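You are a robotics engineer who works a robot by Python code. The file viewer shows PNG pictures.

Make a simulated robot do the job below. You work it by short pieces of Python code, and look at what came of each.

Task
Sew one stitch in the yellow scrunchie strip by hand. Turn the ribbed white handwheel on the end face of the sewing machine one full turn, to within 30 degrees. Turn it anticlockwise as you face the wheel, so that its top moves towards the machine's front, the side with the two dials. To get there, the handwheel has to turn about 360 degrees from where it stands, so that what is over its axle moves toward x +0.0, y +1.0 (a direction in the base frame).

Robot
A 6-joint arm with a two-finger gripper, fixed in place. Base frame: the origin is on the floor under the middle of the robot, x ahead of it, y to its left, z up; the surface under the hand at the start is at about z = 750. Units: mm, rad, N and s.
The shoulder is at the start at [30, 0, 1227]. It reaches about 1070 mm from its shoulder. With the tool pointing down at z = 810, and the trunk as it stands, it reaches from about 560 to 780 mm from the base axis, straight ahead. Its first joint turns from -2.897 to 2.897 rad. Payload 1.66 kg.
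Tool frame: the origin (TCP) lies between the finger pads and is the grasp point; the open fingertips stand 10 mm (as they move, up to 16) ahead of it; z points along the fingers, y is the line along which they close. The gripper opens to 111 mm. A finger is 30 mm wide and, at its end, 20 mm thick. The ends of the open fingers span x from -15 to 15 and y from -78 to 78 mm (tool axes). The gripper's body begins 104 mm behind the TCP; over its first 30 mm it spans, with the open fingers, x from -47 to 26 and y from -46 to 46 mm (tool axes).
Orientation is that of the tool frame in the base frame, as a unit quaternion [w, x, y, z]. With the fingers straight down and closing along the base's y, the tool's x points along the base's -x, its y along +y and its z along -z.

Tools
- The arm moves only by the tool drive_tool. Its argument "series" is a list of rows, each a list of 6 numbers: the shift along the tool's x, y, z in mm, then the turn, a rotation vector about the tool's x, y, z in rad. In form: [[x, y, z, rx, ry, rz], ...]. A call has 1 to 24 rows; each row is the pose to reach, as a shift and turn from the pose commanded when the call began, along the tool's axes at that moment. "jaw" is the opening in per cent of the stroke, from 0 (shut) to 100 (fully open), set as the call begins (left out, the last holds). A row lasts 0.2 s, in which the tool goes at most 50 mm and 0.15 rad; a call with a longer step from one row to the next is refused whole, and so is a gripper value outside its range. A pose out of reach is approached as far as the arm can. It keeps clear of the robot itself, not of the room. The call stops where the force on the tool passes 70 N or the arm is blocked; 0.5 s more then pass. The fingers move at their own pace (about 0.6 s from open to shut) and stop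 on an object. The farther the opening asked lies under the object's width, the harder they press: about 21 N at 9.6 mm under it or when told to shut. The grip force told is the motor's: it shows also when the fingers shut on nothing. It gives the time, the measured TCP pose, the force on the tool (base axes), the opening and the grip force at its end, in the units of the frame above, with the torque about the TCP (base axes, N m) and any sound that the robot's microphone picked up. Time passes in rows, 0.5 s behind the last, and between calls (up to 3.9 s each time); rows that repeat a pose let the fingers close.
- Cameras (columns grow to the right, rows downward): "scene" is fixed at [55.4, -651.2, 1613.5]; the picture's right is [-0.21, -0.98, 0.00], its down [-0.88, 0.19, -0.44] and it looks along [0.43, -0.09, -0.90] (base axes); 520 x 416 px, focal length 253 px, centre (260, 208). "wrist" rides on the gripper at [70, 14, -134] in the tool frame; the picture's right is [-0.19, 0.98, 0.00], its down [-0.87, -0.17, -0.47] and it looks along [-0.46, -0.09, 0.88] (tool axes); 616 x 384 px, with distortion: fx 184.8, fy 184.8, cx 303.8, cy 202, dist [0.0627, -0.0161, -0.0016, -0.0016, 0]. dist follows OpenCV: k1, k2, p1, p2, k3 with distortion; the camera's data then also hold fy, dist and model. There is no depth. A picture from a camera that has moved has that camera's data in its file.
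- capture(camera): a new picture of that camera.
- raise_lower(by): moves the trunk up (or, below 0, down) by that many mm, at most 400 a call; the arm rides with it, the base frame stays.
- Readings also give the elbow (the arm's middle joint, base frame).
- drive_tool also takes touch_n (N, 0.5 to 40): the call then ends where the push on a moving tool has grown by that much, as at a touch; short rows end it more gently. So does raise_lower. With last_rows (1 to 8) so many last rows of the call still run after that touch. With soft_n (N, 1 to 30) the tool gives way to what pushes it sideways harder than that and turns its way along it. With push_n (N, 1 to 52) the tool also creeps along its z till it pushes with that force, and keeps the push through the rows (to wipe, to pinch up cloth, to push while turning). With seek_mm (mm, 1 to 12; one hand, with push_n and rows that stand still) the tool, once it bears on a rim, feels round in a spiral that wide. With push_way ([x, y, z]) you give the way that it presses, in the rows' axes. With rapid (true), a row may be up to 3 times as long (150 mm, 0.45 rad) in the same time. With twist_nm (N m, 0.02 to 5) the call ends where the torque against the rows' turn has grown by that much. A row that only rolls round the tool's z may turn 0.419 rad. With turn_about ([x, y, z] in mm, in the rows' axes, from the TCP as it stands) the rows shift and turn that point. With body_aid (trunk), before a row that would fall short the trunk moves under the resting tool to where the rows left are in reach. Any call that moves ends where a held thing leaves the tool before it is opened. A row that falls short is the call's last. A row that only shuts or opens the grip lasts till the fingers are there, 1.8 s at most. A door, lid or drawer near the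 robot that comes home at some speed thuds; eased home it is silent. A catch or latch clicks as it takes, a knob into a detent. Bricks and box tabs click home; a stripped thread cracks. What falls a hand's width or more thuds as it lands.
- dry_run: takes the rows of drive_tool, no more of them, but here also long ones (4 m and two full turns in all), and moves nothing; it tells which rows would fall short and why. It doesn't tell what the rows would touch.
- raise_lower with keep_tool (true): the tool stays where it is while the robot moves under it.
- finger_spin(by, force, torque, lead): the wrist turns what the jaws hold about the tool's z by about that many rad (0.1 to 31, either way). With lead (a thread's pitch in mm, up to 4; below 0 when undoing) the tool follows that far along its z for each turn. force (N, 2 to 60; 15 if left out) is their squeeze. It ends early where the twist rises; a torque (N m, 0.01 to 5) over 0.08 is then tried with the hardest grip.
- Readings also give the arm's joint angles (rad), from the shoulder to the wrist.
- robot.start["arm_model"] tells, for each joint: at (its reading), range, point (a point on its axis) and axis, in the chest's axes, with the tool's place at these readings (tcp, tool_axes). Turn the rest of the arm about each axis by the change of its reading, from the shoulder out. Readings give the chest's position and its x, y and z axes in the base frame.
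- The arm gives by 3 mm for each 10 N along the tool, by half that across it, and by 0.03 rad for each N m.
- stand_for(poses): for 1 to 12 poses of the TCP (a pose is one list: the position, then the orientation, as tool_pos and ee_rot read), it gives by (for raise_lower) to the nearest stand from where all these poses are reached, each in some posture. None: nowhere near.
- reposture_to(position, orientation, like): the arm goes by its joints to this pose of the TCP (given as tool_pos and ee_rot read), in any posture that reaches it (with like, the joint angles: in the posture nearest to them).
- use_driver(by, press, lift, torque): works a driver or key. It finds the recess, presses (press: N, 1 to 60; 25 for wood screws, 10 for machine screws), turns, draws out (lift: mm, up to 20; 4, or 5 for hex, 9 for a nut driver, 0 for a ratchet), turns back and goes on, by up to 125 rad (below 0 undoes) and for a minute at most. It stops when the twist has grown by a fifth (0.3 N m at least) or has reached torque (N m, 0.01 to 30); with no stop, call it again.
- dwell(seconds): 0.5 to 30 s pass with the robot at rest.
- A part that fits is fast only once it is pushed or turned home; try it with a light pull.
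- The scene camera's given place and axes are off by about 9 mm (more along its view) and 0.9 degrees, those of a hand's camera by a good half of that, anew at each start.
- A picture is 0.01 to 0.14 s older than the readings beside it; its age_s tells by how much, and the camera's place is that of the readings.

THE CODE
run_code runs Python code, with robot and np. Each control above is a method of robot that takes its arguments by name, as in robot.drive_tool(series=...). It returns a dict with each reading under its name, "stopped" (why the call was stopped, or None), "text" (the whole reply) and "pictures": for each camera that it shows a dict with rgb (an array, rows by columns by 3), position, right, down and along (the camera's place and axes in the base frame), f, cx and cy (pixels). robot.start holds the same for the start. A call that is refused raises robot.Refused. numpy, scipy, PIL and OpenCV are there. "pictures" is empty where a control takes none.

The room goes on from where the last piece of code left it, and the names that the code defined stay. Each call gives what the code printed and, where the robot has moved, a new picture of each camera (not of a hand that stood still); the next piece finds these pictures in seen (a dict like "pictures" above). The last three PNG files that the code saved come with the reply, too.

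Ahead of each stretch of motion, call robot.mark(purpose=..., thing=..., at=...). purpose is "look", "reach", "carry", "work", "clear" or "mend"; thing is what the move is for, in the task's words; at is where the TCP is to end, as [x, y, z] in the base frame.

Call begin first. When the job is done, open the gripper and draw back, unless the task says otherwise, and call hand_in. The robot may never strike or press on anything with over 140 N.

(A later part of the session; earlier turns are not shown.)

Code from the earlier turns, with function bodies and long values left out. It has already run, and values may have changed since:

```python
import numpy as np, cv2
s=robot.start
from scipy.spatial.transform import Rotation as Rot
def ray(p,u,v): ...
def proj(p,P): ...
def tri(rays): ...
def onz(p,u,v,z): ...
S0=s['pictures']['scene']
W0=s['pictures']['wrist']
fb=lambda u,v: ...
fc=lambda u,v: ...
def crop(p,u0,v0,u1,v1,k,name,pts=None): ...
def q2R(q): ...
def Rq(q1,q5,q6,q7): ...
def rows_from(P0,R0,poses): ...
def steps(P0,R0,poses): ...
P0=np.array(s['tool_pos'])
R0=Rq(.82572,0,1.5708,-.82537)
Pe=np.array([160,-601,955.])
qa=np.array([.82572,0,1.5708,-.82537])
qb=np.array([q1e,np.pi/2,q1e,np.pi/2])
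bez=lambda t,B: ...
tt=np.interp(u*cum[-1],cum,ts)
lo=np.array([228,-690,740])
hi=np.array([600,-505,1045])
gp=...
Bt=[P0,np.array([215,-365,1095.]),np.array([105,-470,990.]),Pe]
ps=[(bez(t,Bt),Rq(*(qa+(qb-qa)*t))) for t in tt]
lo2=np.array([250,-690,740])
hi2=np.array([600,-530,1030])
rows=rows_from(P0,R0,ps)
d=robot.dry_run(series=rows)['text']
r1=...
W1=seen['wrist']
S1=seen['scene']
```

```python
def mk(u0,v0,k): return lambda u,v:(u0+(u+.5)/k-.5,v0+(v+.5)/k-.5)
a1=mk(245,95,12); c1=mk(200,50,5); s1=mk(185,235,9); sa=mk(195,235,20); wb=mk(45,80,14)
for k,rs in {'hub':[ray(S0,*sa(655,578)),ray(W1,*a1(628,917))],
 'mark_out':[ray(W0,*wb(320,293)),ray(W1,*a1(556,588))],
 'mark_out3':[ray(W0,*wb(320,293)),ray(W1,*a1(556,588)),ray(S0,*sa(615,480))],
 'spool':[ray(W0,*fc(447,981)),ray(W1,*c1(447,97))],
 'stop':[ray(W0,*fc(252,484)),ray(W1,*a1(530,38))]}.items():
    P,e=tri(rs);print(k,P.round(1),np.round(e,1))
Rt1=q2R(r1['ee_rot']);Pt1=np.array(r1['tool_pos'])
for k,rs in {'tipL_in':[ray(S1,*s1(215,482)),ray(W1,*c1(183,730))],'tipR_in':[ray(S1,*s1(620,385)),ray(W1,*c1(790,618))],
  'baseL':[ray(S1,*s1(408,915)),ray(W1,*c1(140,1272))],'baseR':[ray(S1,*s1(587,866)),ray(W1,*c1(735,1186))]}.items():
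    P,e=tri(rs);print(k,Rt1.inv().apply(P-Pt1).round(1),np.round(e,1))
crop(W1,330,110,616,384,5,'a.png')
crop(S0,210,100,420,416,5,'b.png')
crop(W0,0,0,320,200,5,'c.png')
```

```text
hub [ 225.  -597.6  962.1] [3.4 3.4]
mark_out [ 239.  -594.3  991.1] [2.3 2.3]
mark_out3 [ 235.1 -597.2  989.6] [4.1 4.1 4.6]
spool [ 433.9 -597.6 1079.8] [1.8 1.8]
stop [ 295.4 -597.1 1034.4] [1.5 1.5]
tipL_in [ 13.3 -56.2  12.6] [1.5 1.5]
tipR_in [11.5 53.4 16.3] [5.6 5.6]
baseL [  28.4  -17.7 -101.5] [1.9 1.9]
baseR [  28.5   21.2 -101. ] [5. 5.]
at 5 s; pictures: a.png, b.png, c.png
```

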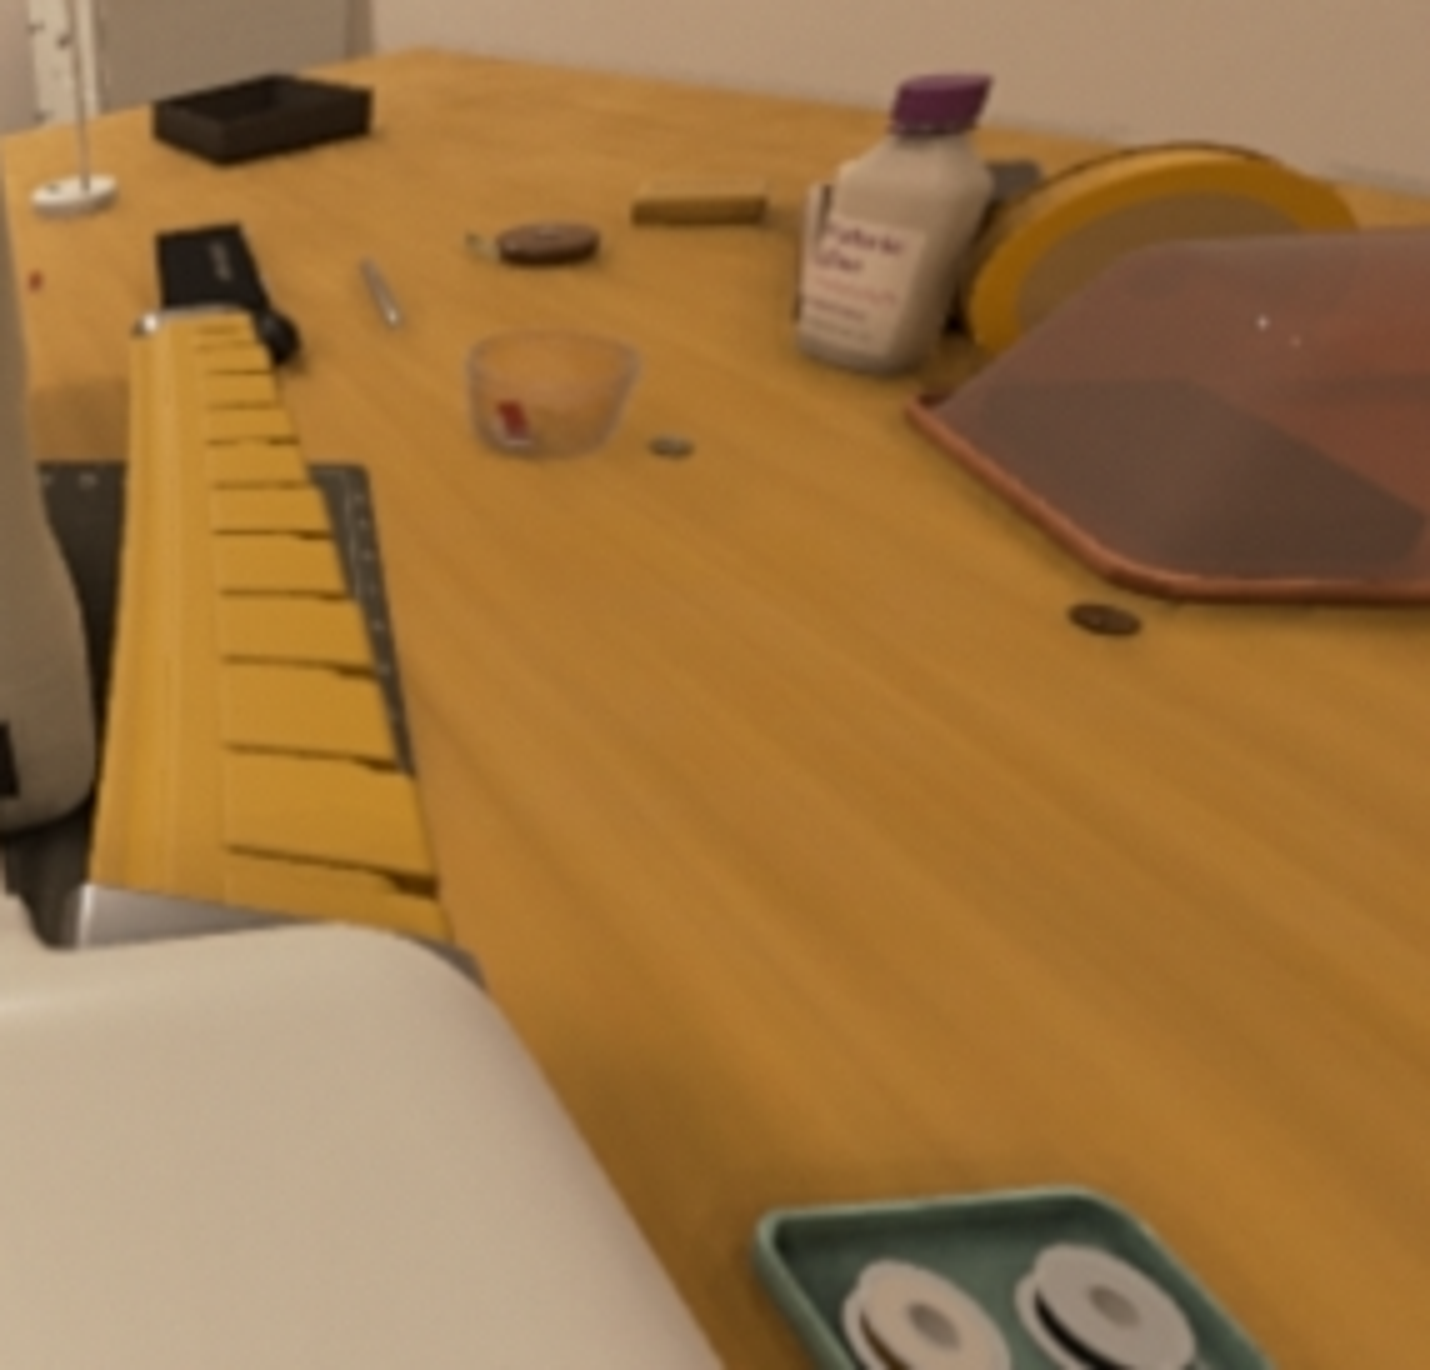

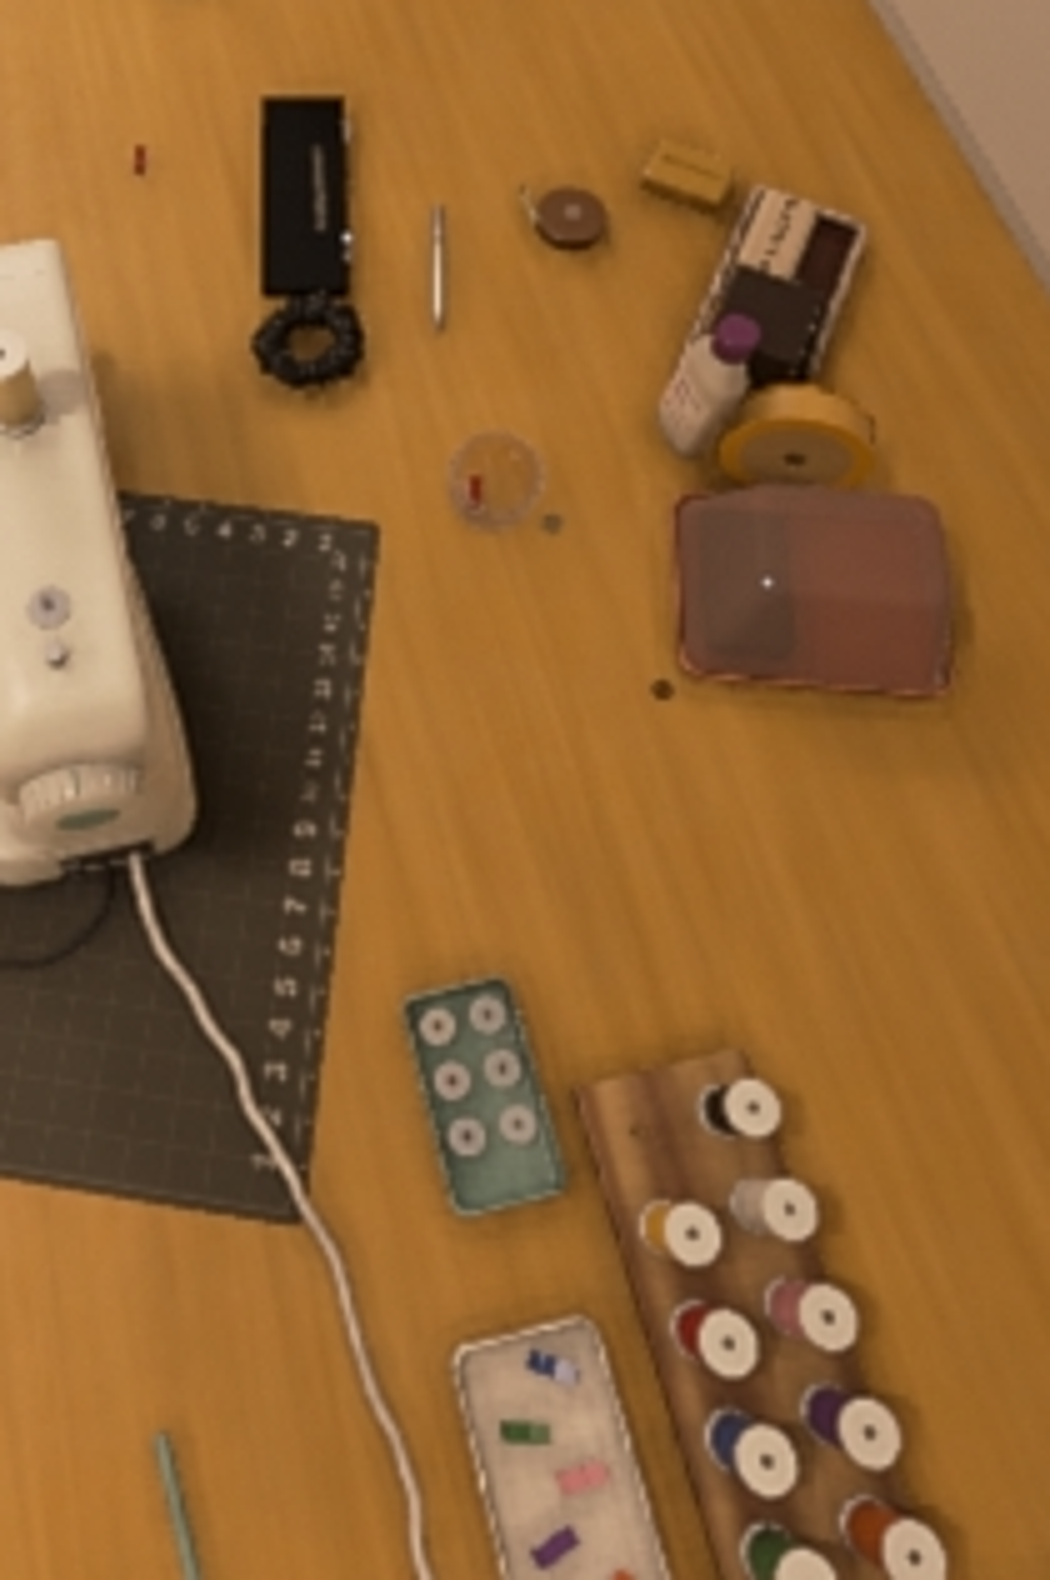

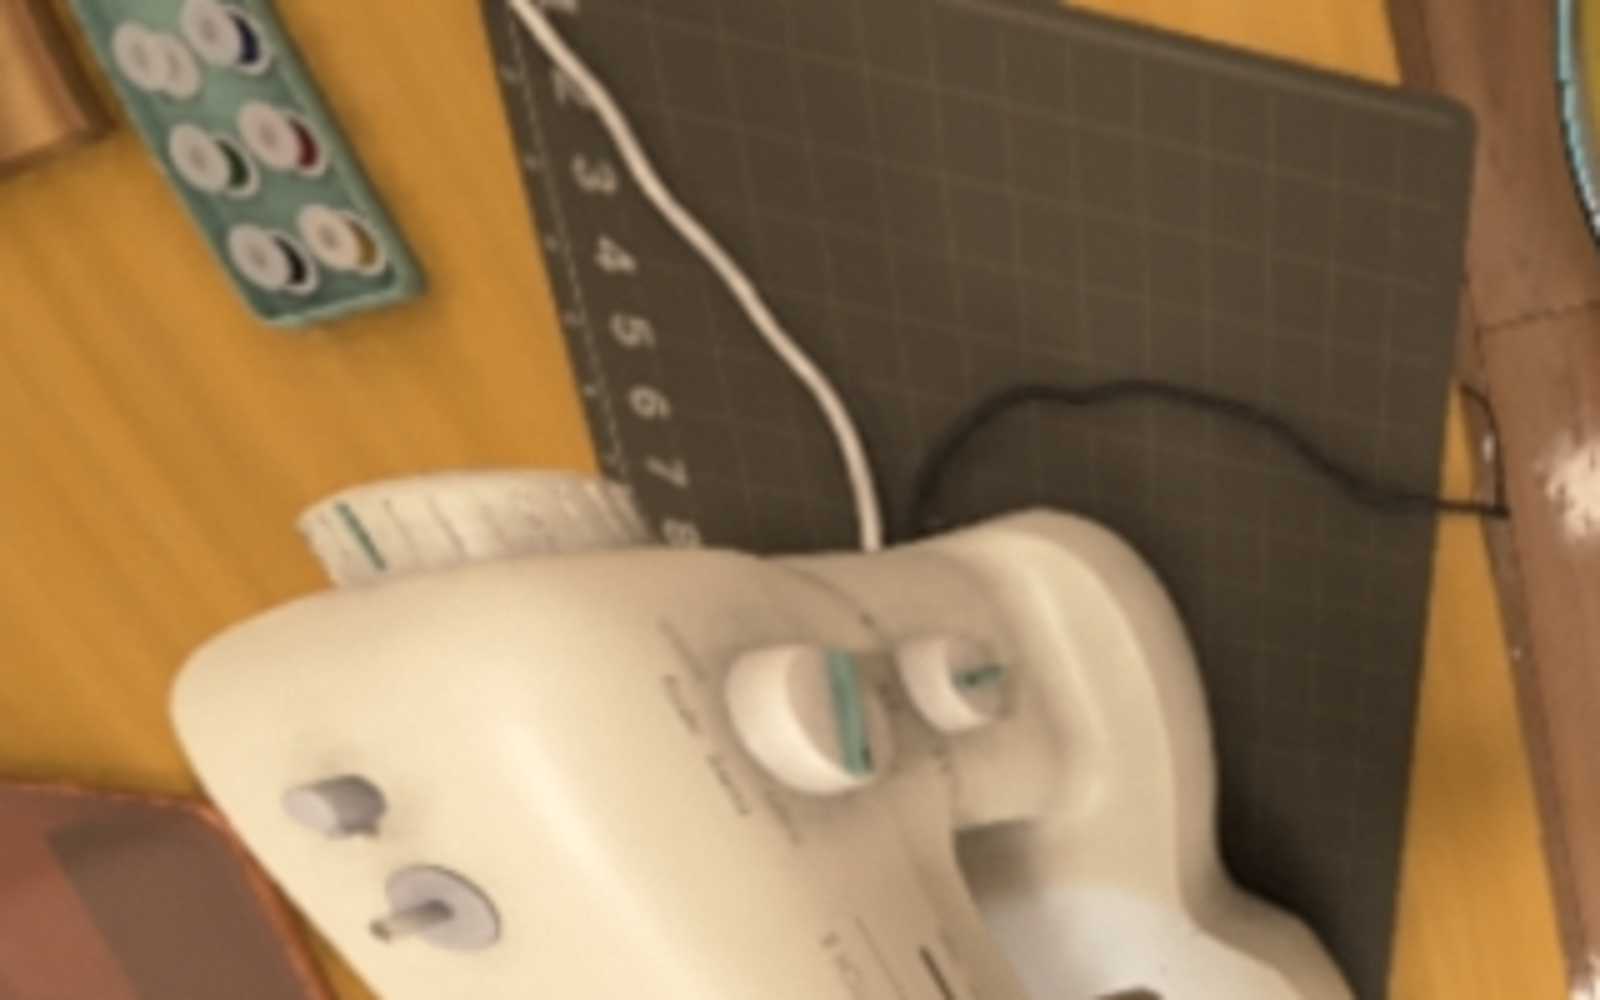

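```python
from scipy.optimize import least_squares
A_=mk(330,110,5);B_=mk(210,100,5);C_=mk(0,0,5);S3=mk(0,0,3)
F={
'b1':{'S':B_(437,1026),'W0':C_(330,237),'W1':A_(932,1325)},
'b2':{'S':B_(487,1014),'W0':C_(258,258),'W1':A_(1114,1306)},
'b3':{'S':B_(452,1080),'W0':C_(268,134)},'b4':{'S':B_(502,1068),'W0':C_(198,158)},
'b5':{'S':B_(467,1136),'W0':C_(212,30)},'b6':{'S':B_(518,1124),'W0':C_(142,53)},
'btn1':{'S':B_(662,689),'W1':A_(1104,617)},'btn2':{'S':B_(552,523),'W1':A_(670,445)},
'clip':{'S':B_(140,160),'W1':A_(35,281)},'clip2':{'S':B_(475,488),'W1':A_(511,416)},
'matc':{'S':B_(379,523),'W1':A_(364,465)},'pen':{'S':B_(439,328),'W1':A_(397,324)},
'tape':{'S':B_(572,211),'W1':A_(548,231)},'bx1':{'S':B_(263,97),'W1':A_(156,235)},'bx2':{'S':B_(344,97),'W1':A_(240,223)},
'cap':{'S':B_(738,330),'W1':A_(946,82),'W0':fc(75,858)},
'cable':{'S':fb(55,1060),'W0':C_(1505,513)},
'spool':{'S':fb(416,285),'W0':fc(447,981),'W1':c1(447,97)},
'stop':{'S':fb(499,702),'W0':fc(252,484),'W1':a1(530,38)},
'pin':{'S':fb(486,634),'W0':fc(305,583)},
'mark':{'S':sa(615,480),'W0':wb(320,293),'W1':a1(556,588)},
'markin':{'S':sa(590,385),'W0':wb(440,470),'W1':a1(556,560)},
'hub':{'S':sa(655,578),'W1':a1(628,917)},
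'bin':{'S':S3(38,112),'W0':(490,358),'W1':c1(55,628)},
'lamp':{'S':S3(686,20),'W1':c1(655,175)},
}
cams={'S':S0,'W0':W0,'W1':W1}
tools={'W0':(P0,q2R(s['ee_rot'])),'W1':(Pt1,Rt1)}
def adj(p,dt,dr,Rt=None):
    q=dict(p)
    if Rt is not None: dt=Rt.apply(dt); dr=Rt.apply(dr)
    Rr=Rot.from_rotvec(dr); q['position']=np.array(p['position'])+dt
    for k in('right','down','along'): q[k]=Rr.apply(p[k])
    return q
def getc(x):
    return {k:(adj(p,x[0:3],x[3:6]/100) if k=='S' else adj(p,x[6:9],x[9:12]/100,tools[k][1])) for k,p in cams.items()}
names=list(F)
X0=[tri([ray(cams[c],*uv) for c,uv in F[n].items()])[0] for n in names]
# symmetric finger points (tool frame): scene L, scene R, wrist L, wrist R
sym=[((13,55,13),s1(215,482),s1(620,385),c1(183,730),c1(790,618)),
     ((20,20,-100),s1(408,915),s1(587,866),c1(140,1272),c1(735,1186))]
def res(x,verbose=False):
    c=getc(x);r=list(x[0:3]/6)+list(x[3:6]/.9)+list(x[6:9]/3)+list(x[9:12]/.5)
    for i,n in enumerate(names):
        P=x[12+3*i:15+3*i]
        for k,uv in F[n].items():
            e=proj(c[k],P)[0]-uv; r+=list(e/.5)
            if verbose: print(n,k,e.round(1),P.round(1))
    o=12+3*len(names)
    for j,(g,sl,sr,wl,wr_) in enumerate(sym):
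        t=x[o+3*j:o+3*j+3]
        L=Pt1+Rt1.apply(t*[1,-1,1]);Rr=Pt1+Rt1.apply(t)
        for cam,P,uv in(('S',L,sl),('S',Rr,sr),('W1',L,wl),('W1',Rr,wr_)):
            e=proj(c[cam],P)[0]-uv; r+=list(e/(.7 if cam=='S' or j==0 else 2.5))
            if verbose: print('fing',j,cam,e.round(1),t.round(1))
    r.append((x[o]-14)/1.5)
    return np.array(r)
x0=np.r_[np.zeros(12),np.ravel(X0),np.ravel([g[0] for g in sym])]
sol=least_squares(res,x0,loss='soft_l1')
print(sol.x[:12].round(2)); res(sol.x,True)
cov=np.linalg.inv(sol.jac.T@sol.jac); i=names.index('hub'); print('hub sd',np.sqrt(np.diag(cov))[12+3*i:15+3*i], np.sqrt(np.diag(cov))[:12])
```

```text
[  3.63  -6.59  -5.29   1.33   0.03   0.07   4.2    6.23 -11.    -0.15
   0.38   0.16]
b1 S [ 0.3 -0.2] [ 104.9 -775.8  762. ]
b1 W0 [-0.2  0.1] [ 104.9 -775.8  762. ]
b1 W1 [-0.2  0.2] [ 104.9 -775.8  762. ]
b2 S [ 0.2 -0.2] [ 105.  -808.3  762.3]
b2 W0 [-0.1 -0.1] [ 105.  -808.3  762.3]
b2 W1 [-0.1  0.1] [ 105.  -808.3  762.3]
b3 S [ 0. -0.] [  72.4 -775.4  762.2]
b3 W0 [ 0. -0.] [  72.4 -775.4  762.2]
b4 S [ 0.  -0.1] [  72.8 -807.6  762.4]
b4 W0 [ 0.  -0.1] [  72.8 -807.6  762.4]
b5 S [-0.  0.] [  40.3 -775.7  760.9]
b5 W0 [-0.  0.] [  40.3 -775.7  760.9]
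b6 S [-0.1  0.2] [  39.7 -807.4  761.4]
b6 W0 [-0.   0.1] [  39.7 -807.4  761.4]
btn1 S [0.1 0.1] [ 287.6 -993.6  750.1]
btn1 W1 [-0. -0.] [ 287.6 -993.6  750.1]
btn2 S [0. 0.] [ 430.6 -958.1  750.1]
btn2 W1 [-0. -0.] [ 430.6 -958.1  750.1]
clip S [ 0.1 -0. ] [ 848.  -714.8  753.3]
clip W1 [-0.1  0. ] [ 848.  -714.8  753.3]
clip2 S [0. 0.] [ 468.1 -907.6  758. ]
clip2 W1 [-0. -0.] [ 468.1 -907.6  758. ]
matc S [0.2 0. ] [ 459.6 -831.5  747.8]
matc W1 [-0.1 -0. ] [ 459.6 -831.5  747.8]
pen S [0.1 0. ] [ 619.6 -922.8  751.9]
pen W1 [-0. -0.] [ 619.6 -922.8  751.9]
tape S [0.2 0.1] [  700.5 -1060.6   765.7]
tape W1 [-0.1 -0. ] [  700.5 -1060.6   765.7]
bx1 S [0.1 0. ] [ 888.1 -834.4  761.6]
bx1 W1 [-0.1  0. ] [ 888.1 -834.4  761.6]
bx2 S [0.1 0. ] [ 871.  -904.7  762.6]
bx2 W1 [-0.1 -0. ] [ 871.  -904.7  762.6]
cap S [-0.3  1.6] [  480.2 -1077.5   885.1]
cap W1 [ 0.3 -0.2] [  480.2 -1077.5   885.1]
cap W0 [0.3 0.5] [  480.2 -1077.5   885.1]
cable S [ 0.1 -0.3] [ 278.8 -338.4  735.2]
cable W0 [ 0.1 -0.2] [ 278.8 -338.4  735.2]
spool S [0.3 0. ] [ 434.3 -602.5 1085.4]
spool W0 [-0.1  0.1] [ 434.3 -602.5 1085.4]
spool W1 [-0.3  0.2] [ 434.3 -602.5 1085.4]
stop S [-0.4  0.3] [ 290.6 -602.4 1038.2]
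stop W0 [-0.3  0.3] [ 290.6 -602.4 1038.2]
stop W1 [-0.   0.4] [ 290.6 -602.4 1038.2]
pin S [-0.  -0.8] [ 317.5 -603.4 1042.8]
pin W0 [ 0.  -0.2] [ 317.5 -603.4 1042.8]
mark S [-0.1  0.1] [ 232. -599.  994.]
mark W0 [ 0.1 -0.1] [ 232. -599.  994.]
mark W1 [ 0.1 -0.1] [ 232. -599.  994.]
markin S [ 0.1 -0.2] [ 245.1 -598.3  994.6]
markin W0 [ 0.3 -0.4] [ 245.1 -598.3  994.6]
markin W1 [ 0.2 -0.3] [ 245.1 -598.3  994.6]
hub S [-0.  0.] [ 227.2 -599.2  963.1]
hub W1 [ 0. -0.] [ 227.2 -599.2  963.1]
bin S [-0.9  0.3] [2612.6  907.2  366.5]
bin W0 [-0.4  0.2] [2612.6  907.2  366.5]
bin W1 [0.4 0.1] [2612.6  907.2  366.5]
lamp S [ 0. -0.] [1161.7 -764.4 1078.5]
lamp W1 [-0.  0.] [1161.7 -764.4 1078.5]
fing 0 S [-0.2  0.2] [12.9 56.9 15.5]
fing 0 S [0.2 0.7] [12.9 56.9 15.5]
fing 0 W1 [ 1.2 -0.5] [12.9 56.9 15.5]
fing 0 W1 [ 0.6 -0.1] [12.9 56.9 15.5]
fing 1 S [-0.5 -0.6] [ 14.6  23.  -97.8]
fing 1 S [-0.4 -0.1] [ 14.6  23.  -97.8]
fing 1 W1 [-2.2  0.2] [ 14.6  23.  -97.8]
fing 1 W1 [-1.5  1.1] [ 14.6  23.  -97.8]
hub sd [2.71070917 0.807103   2.21535712] [3.73848414 2.94327579 4.21526702 0.43350474 0.39991708 0.30480676
 2.04361239 0.71795397 2.90442043 0.28520748 0.16240761 0.28717699]
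at 5 s; pictures: none, as the robot has not moved
```

```python
cA=getc(sol.x)
def hdir(p,a,b):
    n=np.cross(ray(p,*a)[1],ray(p,*b)[1]); d=np.cross(n,[0,0,1.]); d*=np.sign(d[0]); return np.degrees(np.arctan2(d[1],d[0])).round(2)
for cs in (cams,cA):
    print('slot',hdir(cs['W0'],fc(738,598),fc(800,703)),'line',hdir(cs['W0'],fc(688,575),fc(790,755)),'back',hdir(cs['W0'],fc(215,545),fc(500,860)),
      'Sback',hdir(cs['S'],fb(505,150),fb(590,560)),'table',hdir(cs['S'],S3(452,130),S3(495,1240)),'mark',hdir(cs['W0'],wb(320,293),wb(440,470)))
symall=sym
sym=symall[:1]
x0b=x0[:-3]; solb=least_squares(res,x0b,loss='soft_l1'); print(solb.x[:12].round(2),solb.x[12+3*i:15+3*i].round(1),solb.x[-3:].round(1))
sym=symall
cB=getc(solb.x)
def onx(p,u,v,x):
    o,d=ray(p,u,v); return o+d*(x-o[0])/d[0]
for cs in (cA,cB):
    print([onx(cs['W1'],*a1(*uv),234).round(1) for uv in[(312,890),(945,870),(640,1190)]])
    print([onx(cs['W1'],*a1(*uv),227).round(1) for uv in[(458,917),(796,917),(628,752),(630,1082)]])
    print('scene rim',[onx(cs['S'],*sa(*uv),232).round(1) for uv in[(405,590),(868,470)]])
    print('scene back of the rim', onz(cs['S'],*sa(600,360),994).round(1), onz(cs['S'],*sa(600,340),994).round(1))
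```

```text
slot 1.5 line -0.92 back 0.91 Sback 0.95 table -0.11 mark -1.43
slot 1.57 line -0.83 back 1.12 Sback 0.99 table -0.07 mark -1.28
[  3.1   -6.49  -3.48   1.13  -0.04   0.33   4.19   7.09 -10.76   0.07
   0.35  -0.06] [ 227.5 -599.7  962.9] [12.7 57.2 16. ]
[array([ 234. , -567.7,  969.6]), array([ 234. , -630.7,  959.6]), array([ 234. , -593.2,  930.7])]
[array([ 227. , -582.8,  966.3]), array([ 227. , -615.4,  960. ]), array([ 227. , -602.6,  978.9]), array([ 227. , -595.7,  946. ])]
scene rim [array([ 232. , -567.9,  964.9]), array([ 232. , -629. ,  974.9])]
scene back of the rim [ 247.6 -599.6  994. ] [ 250.1 -600.   994. ]
[array([ 234. , -568.3,  969.5]), array([ 234. , -631.2,  959.6]), array([ 234. , -593.8,  930.6])]
[array([ 227. , -583.4,  966.2]), array([ 227., -616.,  960.]), array([ 227. , -603.2,  978.9]), array([ 227. , -596.3,  945.9])]
scene rim [array([ 232. , -568.5,  965.7]), array([ 232. , -629.7,  976.3])]
scene back of the rim [ 247.9 -600.1  994. ] [ 250.5 -600.5  994. ]
at 5 s; pictures: none, as the robot has not moved
```

```python
print(Rt1.as_matrix().round(4))
yaw=np.radians(0.5)
Rg=Rot.from_rotvec([0,0,yaw])*Rq(*qb)
Pg=np.array([229,-599.4,962.8])
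def sm(t): t=np.clip(t,0,1); return t*t*(3-2*t)
N=14; ps=[]
dR=(Rt1.inv()*Rg).as_rotvec()
for k in range(1,N+1):
    t=k/N; a=sm(t/0.65)
    P=np.array([Pt1[0]+(Pg[0]-Pt1[0])*t,Pt1[1]+(Pg[1]-Pt1[1])*a,Pt1[2]+(Pg[2]-Pt1[2])*a])
    ps.append((P,Rt1*Rot.from_rotvec(dR*a)))
rows=rows_from(Pt1,Rt1,ps)
print(robot.dry_run(series=rows)['text'])
robot.mark(purpose='reach',thing='handwheel',at=[float(x) for x in Pg])
r=robot.drive_tool(series=rows,jaw=76,touch_n=5)
print(r['text']); r2=r
W2=r['pictures'].get('wrist') or robot.capture(camera='wrist')['pictures']['wrist']
S2=r['pictures'].get('scene') or robot.capture(camera='scene')['pictures']['scene']
crop(W2,210,110,410,290,7,'a.png')
crop(S2,190,230,270,320,14,'b.png')
```

```text
[[ 0.      0.0071  1.    ]
 [-0.0014 -1.      0.0071]
 [ 1.     -0.0014  0.    ]]
every row is in reach
time: 8.6
tool_pos: [227.7, -598.3, 964.0]
ee_rot: [0.001, 0.707, -0.001, 0.707]
ft_force: [0.4, -0.3, -0.2]
moment: [0.03, 0.0, 0.0]
opening: 84.3
gripper_force: 0.7
joint angles: [1.656, 1.421, 0.0, 2.752, 1.571, 1.655, 1.573]
elbow: [-1.3, -369.0, 1284.8]
joints allow a turn about the tool's z of: [1.396, -4.538]
trunk travel left (down, up): [-225.0, 365.0]
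chest position: [-0.3, -0.3, 1226.8]
chest axes: [[1.0, 0.0, 0.0], [0.0, 1.0, 0.0], [0.0, 0.0, 1.0]]
at 9 s; pictures: scene, wrist, a.png, b.png
```

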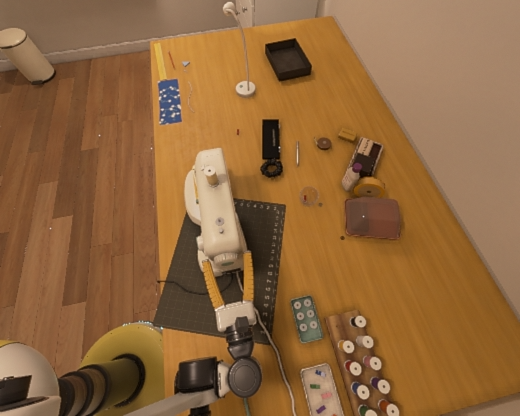

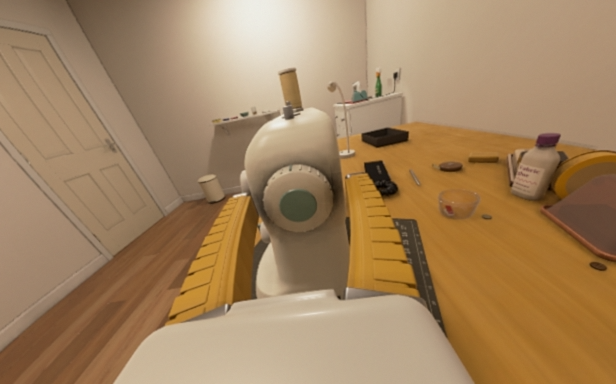

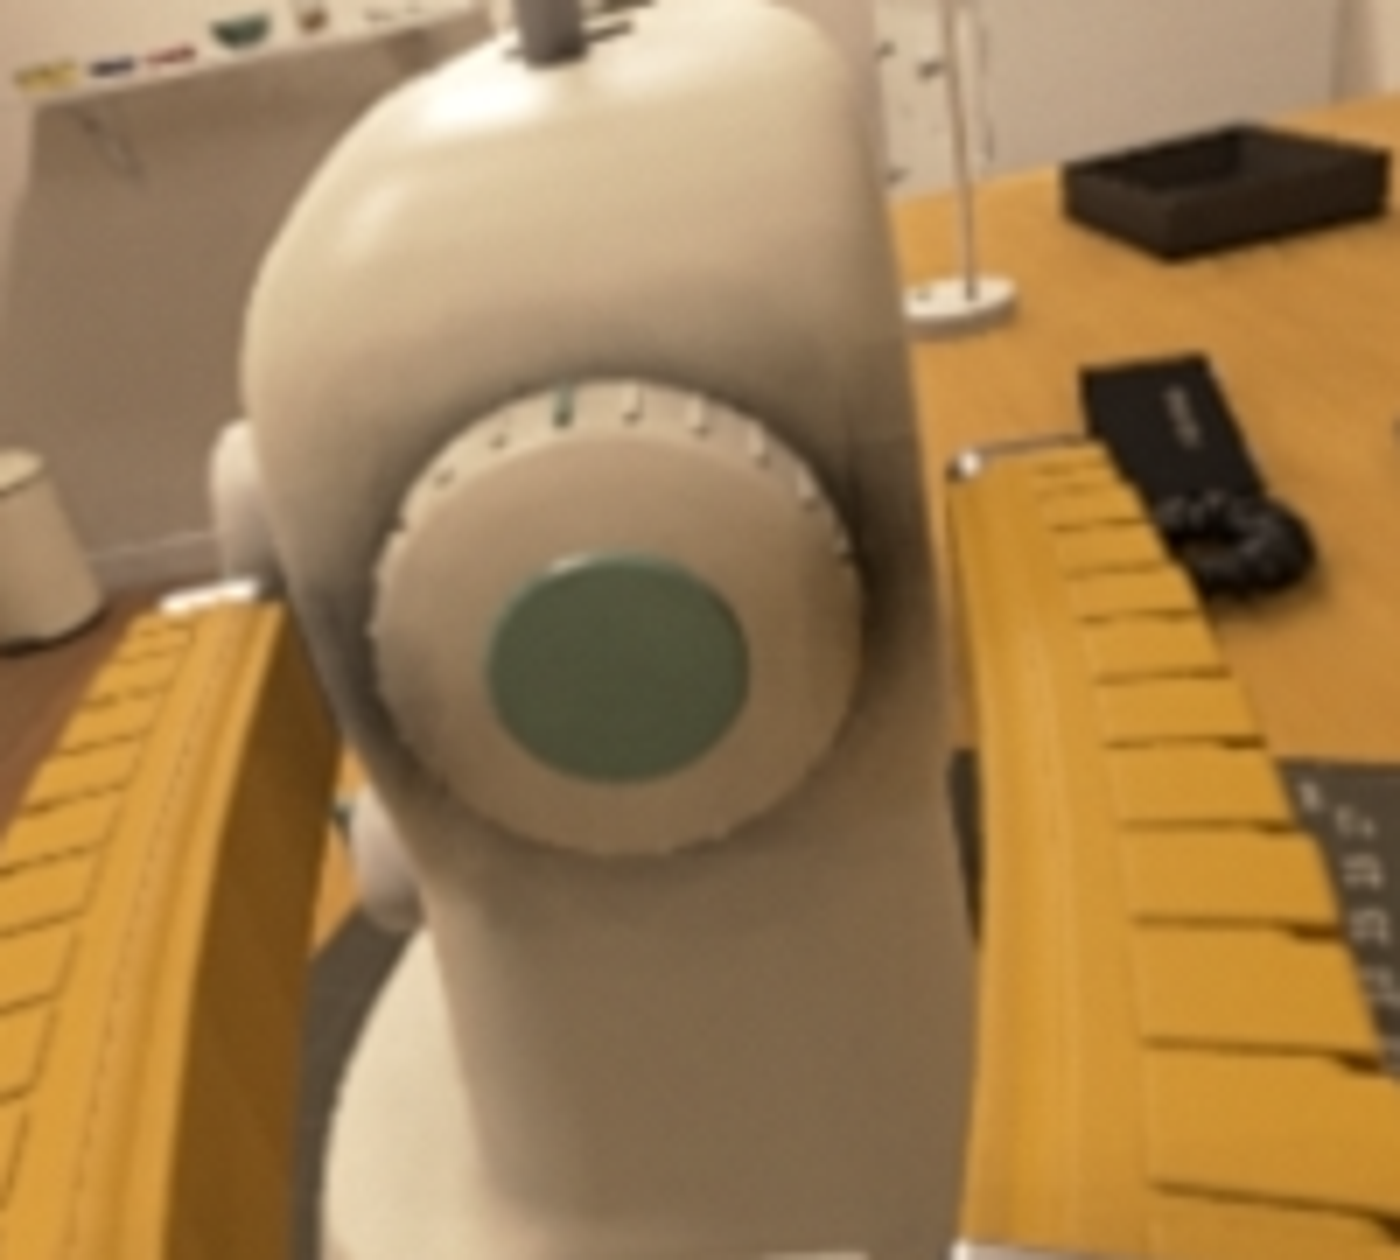

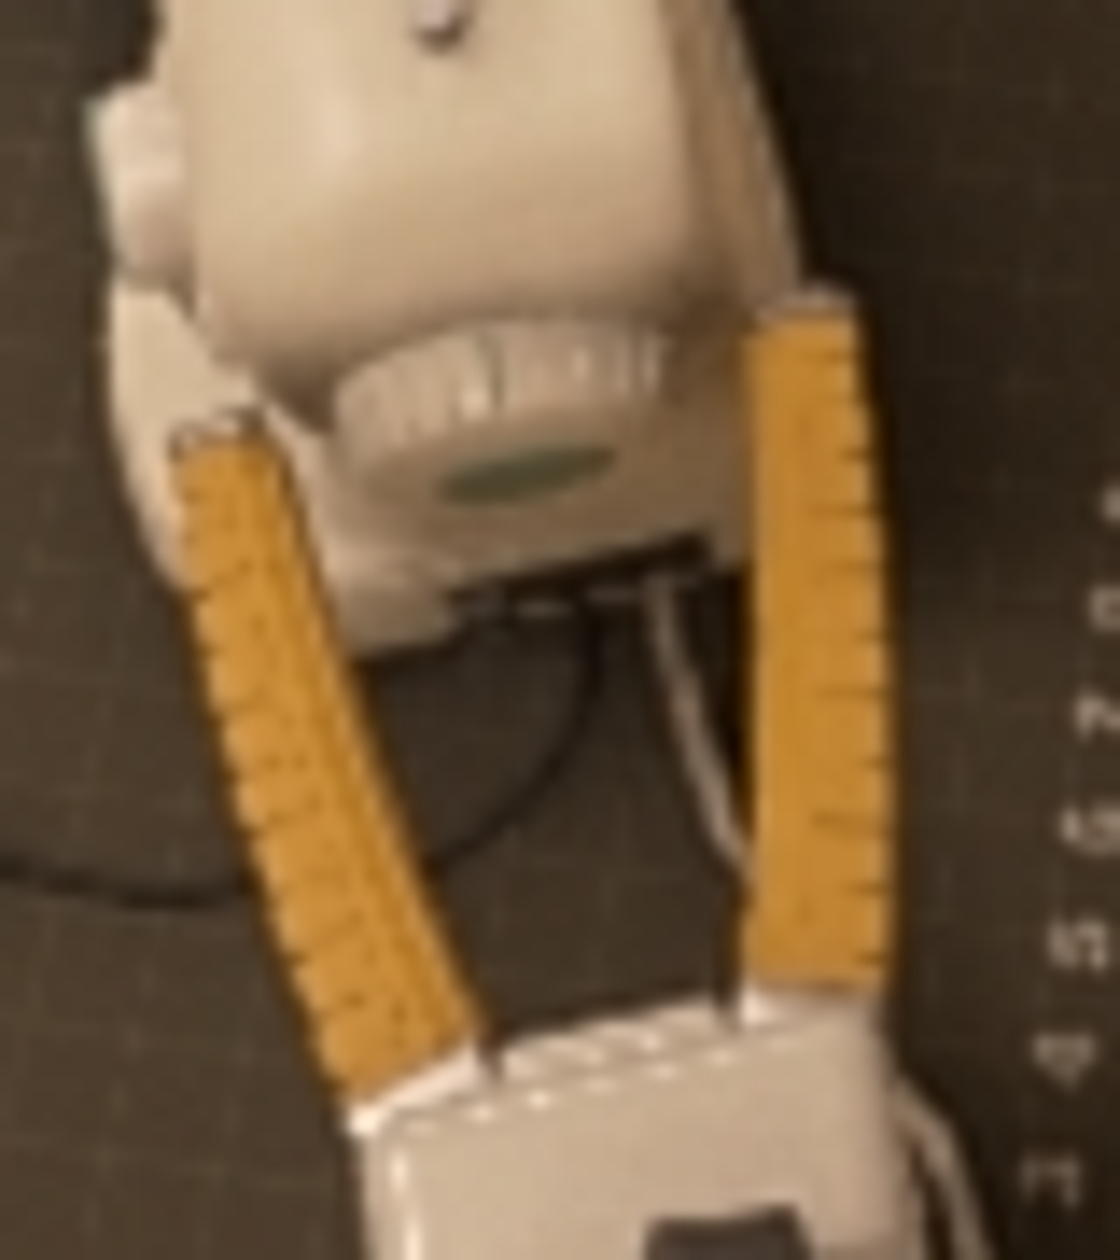

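```python
from scipy import ndimage as ndi
def hubedge(p,c,rmax):
    im=p['rgb'].astype(float); g=im[...,0]-im[...,1]*1.0
    g=(im[...,0]+1)/(im[...,1]+1)
    L=im[...,0]
    pts=[]
    for a in np.linspace(0,2*np.pi,48,endpoint=False):
        rr=np.linspace(rmax*.55,rmax*1.3,120); u=c[0]+rr*np.cos(a); v=c[1]+rr*np.sin(a)
        f=ndi.map_coordinates(L,[v,u],order=3); d=np.gradient(ndi.gaussian_filter1d(f,4)); k=d.argmax()
        pts.append((u[k],v[k]))
    return np.array(pts)
def circ(p,pts,x):
    Q=np.array([onx(p,u,v,x) for u,v in pts])[:,1:]
    f=lambda c:np.linalg.norm(Q-c[:2],axis=1)-c[2]
    o=least_squares(f,[*Q.mean(0),16],loss='soft_l1',f_scale=.3); return o.x,np.std(f(o.x))
a2=mk(210,110,7); s2=mk(190,230,14)
Pt2=np.array(r2['tool_pos']);Rt2=q2R(r2['ee_rot'])
e1=hubedge(W1,a1(628,917),14); e2=hubedge(W2,a2(619,669),17.5)
cams['W2']=W2; tools['W2']=(Pt2,Rt2)
cA=getc(sol.x)
for x in(222,225,228,231):
    print(x,[np.round(circ(cA[k],e,x)[0],2) for k,e in(('W1',e1),('W2',e2))])
h1=proj(cA['W1'],np.r_[227,circ(cA['W1'],e1,227)[0][:2]])[0]; h2=proj(cA['W2'],np.r_[227,circ(cA['W2'],e2,227)[0][:2]])[0]
print(h1,a1(628,917),h2,a2(619,669))
F['hub']['W1']=tuple(h1);F['hub']['W2']=tuple(h2)
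F['mark']['W2']=a2(563,424);F['markin']['W2']=a2(563,392);F['bx1']['W2']=a2(1081,371);F['bx2']['W2']=a2(1203,355)
crop(W2,400,110,616,300,6,'a.png'); crop(W2,180,55,360,205,7,'b.png')
```

```text
222 [array([-599.51,  964.04,   16.1 ]), array([-599.03,  965.08,   15.8 ])]
225 [array([-599.17,  963.07,   16.33]), array([-598.6 ,  963.46,   16.15])]
228 [array([-598.84,  962.1 ,   16.57]), array([-598.17,  961.84,   16.49])]
231 [array([-598.5 ,  961.13,   16.81]), array([-597.74,  960.22,   16.84])]
[296.79427404 171.57580842] (296.875, 170.95833333333331) [297.9505742  206.04321849] (298.0, 205.14285714285714)
at 9 s; pictures: a.png, b.png
```

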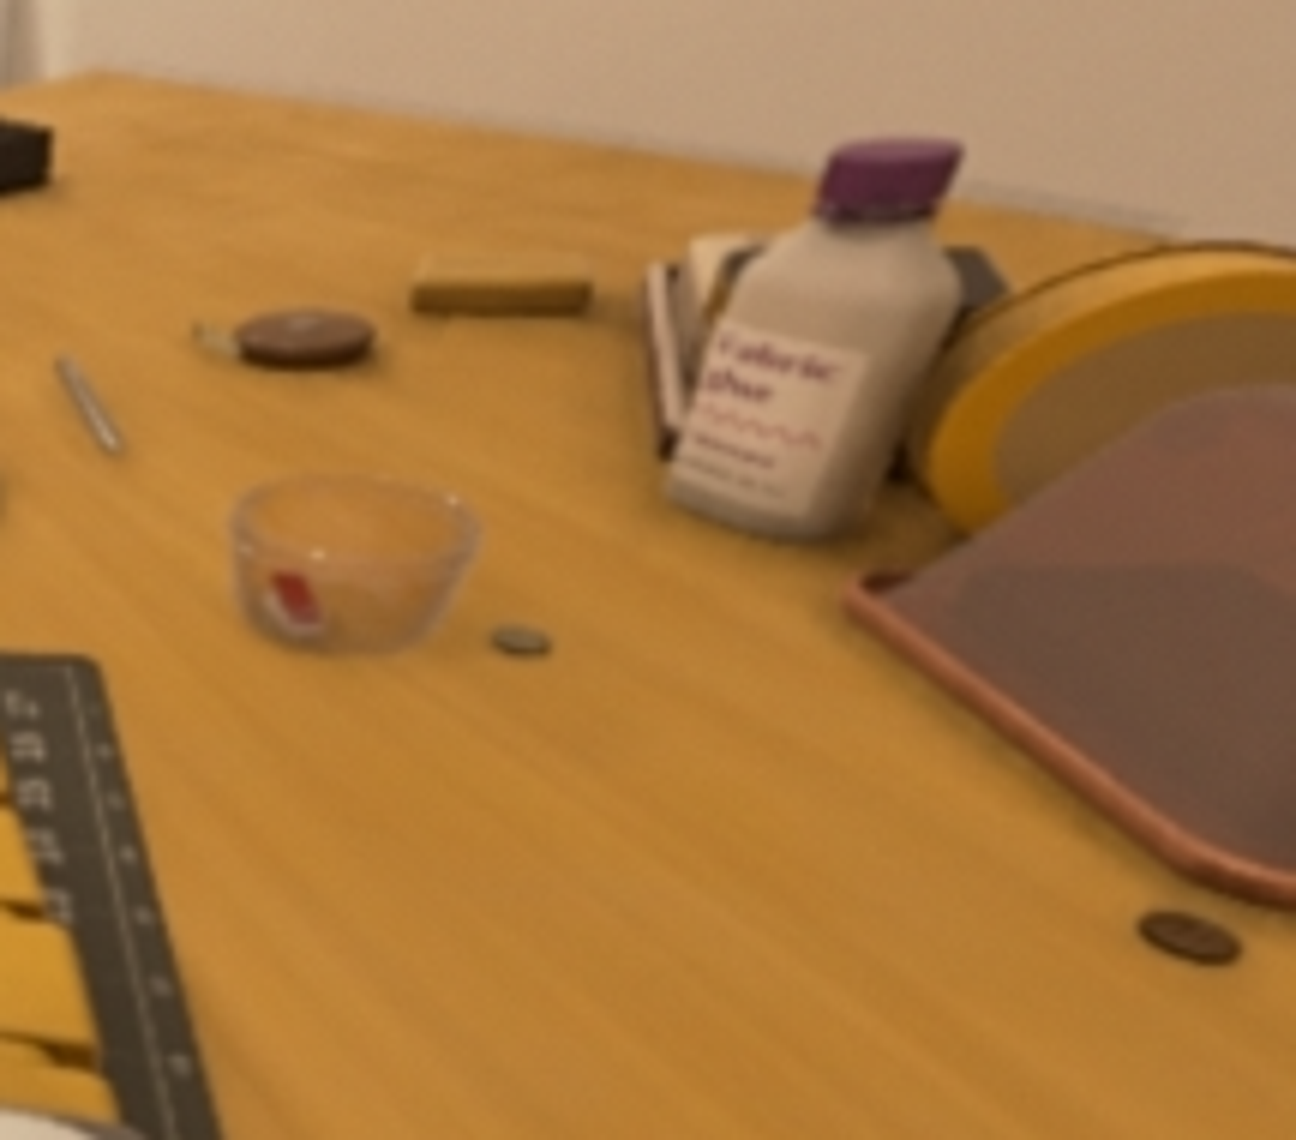

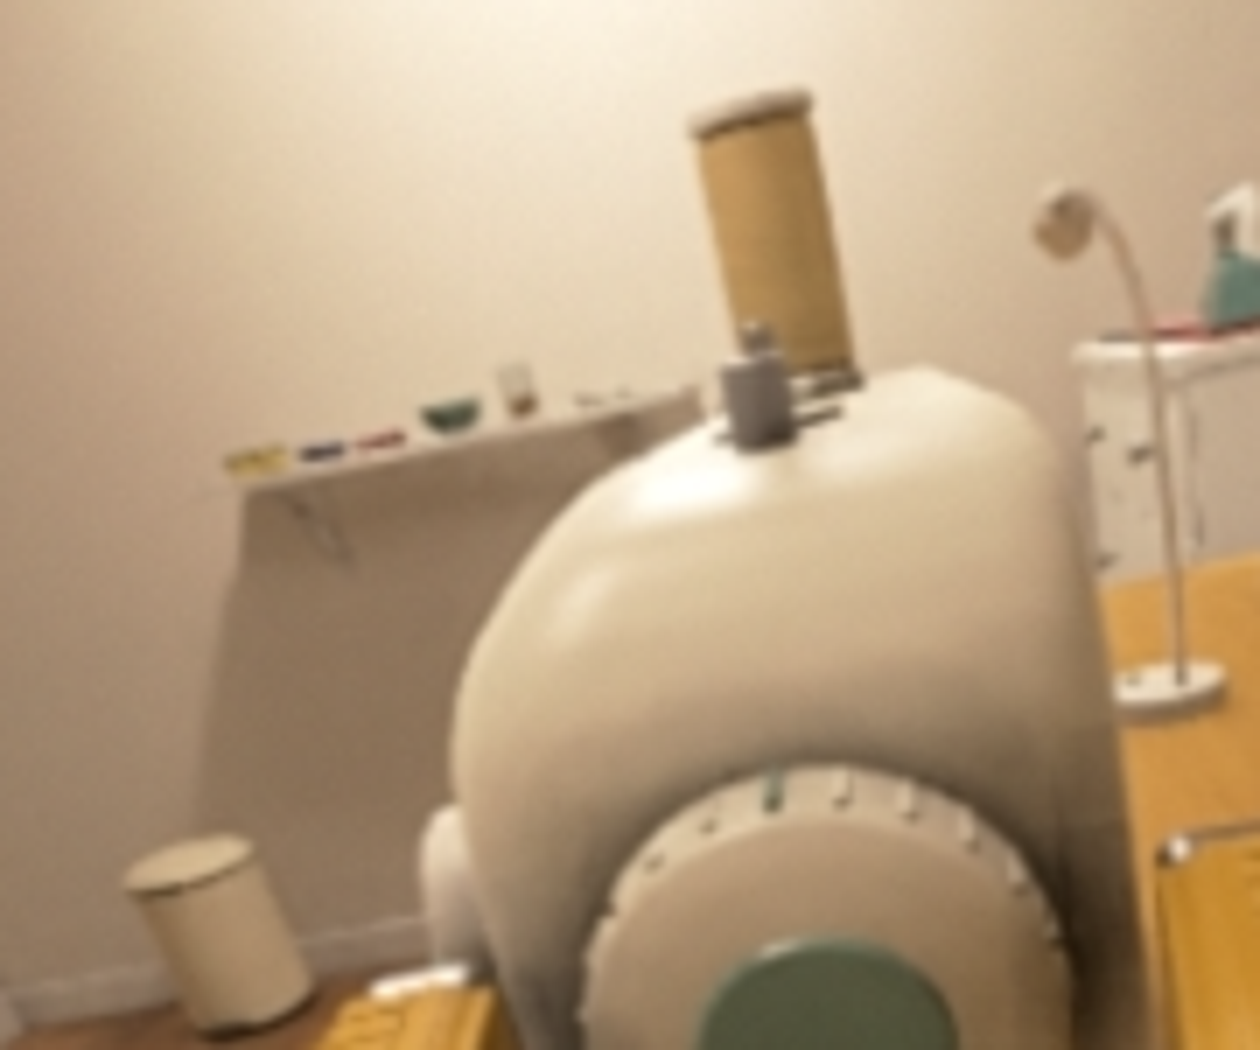

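```python
A2=mk(400,110,6);B2=mk(180,55,7)
F['btn1']['W2']=A2(1189,935);F['btn2']['W2']=A2(521,638);F['clip2']['W2']=A2(293,597);F['matc']['W2']=A2(98,657);F['pen']['W2']=A2(117,448);F['tape']['W2']=A2(305,322)
F['spool']['W2']=B2(750,103);F['stop']['W2']=B2(752,364);F['pin']['W2']=B2(757,325);F['bin']['W2']=B2(188,863)
F['pin'].pop('S',None); F['cap'].pop('S',None)
tips=[('W1',(13,55,13),s1(215,482),s1(620,385),c1(183,730),c1(790,618)),('W2',(13,46,14),s2(258,410),s2(757,308),a2(258,580),a2(953,464))]
def getc2(x,n):
    out={}
    for k,p in cams.items():
        if k=='S': out[k]=adj(p,x[0:3],x[3:6]/100)
        else:
            j=int(k[1]); q=adj(p,x[6:9],x[9:12]/100,tools[k][1]); out[k]=adj(q,n[6*j:6*j+3],n[6*j+3:6*j+6]/100)
    return out
def res2(x,verbose=False):
    n=x[-18:]; c=getc2(x,n);r=list(x[0:3]/6)+list(x[3:6]/.9)+list(x[6:9]/4)+list(x[9:12]/.5)+list(n/np.tile([.5]*3+[.15]*3,3))
    for i,nm in enumerate(names):
        P=x[12+3*i:15+3*i]
        for k,uv in F[nm].items():
            e=proj(c[k],P)[0]-uv; r+=list(e/(.15 if nm=='hub' and k!='S' else .35))
            if verbose and (nm in('hub','mark','markin') or abs(e).max()>.6): print(nm,k,e.round(1),P.round(1))
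    o=12+3*len(names)
    for j,(w,g,sl,sr,wl,wr_) in enumerate(tips):
        t=x[o+3*j:o+3*j+3]; jj=int(w[1]); Pt,Rt=tools[w]; Pt=Pt+n[6*jj:6*jj+3]
        L=Pt+Rt.apply(t*[1,-1,1]);Rr=Pt+Rt.apply(t)
        for cam,P,uv in(('S',L,sl),('S',Rr,sr),(w,L,wl),(w,Rr,wr_)):
            e=proj(c[cam],P)[0]-uv; r+=list(e/.7)
            if verbose: print('fing',j,cam,e.round(1),t.round(1))
        r.append((t[0]-14)/1.5)
    return np.array(r)
x0=np.r_[sol.x[:12+3*len(names)],np.ravel([g[1] for g in tips]),np.zeros(18)]
so2=least_squares(res2,x0,loss='soft_l1'); print(so2.x[:12].round(2),so2.x[-18:].round(2)); res2(so2.x,True)
hub=so2.x[12+3*i:15+3*i]; print('hub in tool',Rt2.inv().apply(hub-Pt2-so2.x[-6:-3]).round(1))
cov=np.linalg.inv(so2.jac.T@so2.jac); print(np.sqrt(np.diag(cov))[12+3*i:15+3*i])
```

```text
[  1.48  -3.38  -3.93   0.72  -0.22   0.42   5.48   6.75 -10.43   0.14
   0.26  -0.22] [-0.16 -0.04  0.22 -0.04  0.04 -0.05 -0.06  0.18 -0.06  0.05 -0.03 -0.03
  0.23 -0.11 -0.12 -0.17  0.05  0.01]
mark S [-0.1 -0.1] [ 231.7 -598.9  995.1]
mark W0 [ 0.1 -0.1] [ 231.7 -598.9  995.1]
mark W1 [ 0.1 -0.1] [ 231.7 -598.9  995.1]
mark W2 [0. 0.] [ 231.7 -598.9  995.1]
markin S [ 0.1 -0.2] [ 244.5 -598.1  995.4]
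markin W0 [ 0.3 -0.7] [ 244.5 -598.1  995.4]
markin W1 [ 0.1 -0.1] [ 244.5 -598.1  995.4]
markin W2 [ 0.  -0.2] [ 244.5 -598.1  995.4]
hub S [-0.1 -0. ] [ 226.9 -599.   963.5]
hub W1 [ 0. -0.] [ 226.9 -599.   963.5]
hub W2 [0. 0.] [ 226.9 -599.   963.5]
bin S [-1.2  0.3] [2614.8  918.3  361.3]
bin W2 [0.6 0.1] [2614.8  918.3  361.3]
fing 0 S [-0.4 -0. ] [14.1 56.9 15.4]
fing 0 S [0.  0.6] [14.1 56.9 15.4]
fing 0 W1 [ 0.5 -0.6] [14.1 56.9 15.4]
fing 0 W1 [0.5 0.3] [14.1 56.9 15.4]
fing 1 S [-1.   0.2] [13.1 46.7 16.9]
fing 1 S [-0.4  0.1] [13.1 46.7 16.9]
fing 1 W2 [0.1 0.4] [13.1 46.7 16.9]
fing 1 W2 [-0.2 -0.7] [13.1 46.7 16.9]
hub in tool [-0.3  0.6 -1. ]
[1.95647781 0.54666506 1.4057845 ]
at 9 s; pictures: none, as the robot has not moved
```

```python
robot.mark(purpose='work',thing='handwheel',at=[228.0,-599.0,963.5])
r=robot.drive_tool(series=[[0,0.3,0,0,0,0]]*3,jaw=42)
print(r['text']); r3=r
W3=r['pictures'].get('wrist') or robot.capture(camera='wrist')['pictures']['wrist']
S3_=r['pictures'].get('scene') or robot.capture(camera='scene')['pictures']['scene']
crop(W3,210,110,410,290,7,'a.png')
crop(S3_,190,230,270,320,14,'b.png')
```

```text
time: 9.8
tool_pos: [226.9, -598.5, 964.5]
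ee_rot: [-0.001, 0.707, 0.0, 0.707]
ft_force: [-3.4, 3.4, 0.3]
mean force: [-2.57, 3.31, -0.32]
moment: [-0.03, 0.0, 0.06]
opening: 56.5
gripper_force: 21.1
joint angles: [1.658, 1.421, 0.0, 2.754, 1.571, 1.658, 1.573]
elbow: [-3.8, -369.9, 1284.9]
joints allow a turn about the tool's z of: [1.396, -4.538]
trunk travel left (down, up): [-225.0, 365.0]
chest position: [-0.5, 0.0, 1226.8]
chest axes: [[1.0, 0.0, 0.0002], [0.0, 1.0, -0.0002], [-0.0002, 0.0002, 1.0]]
at 10 s; pictures: scene, wrist, a.png, b.png
```

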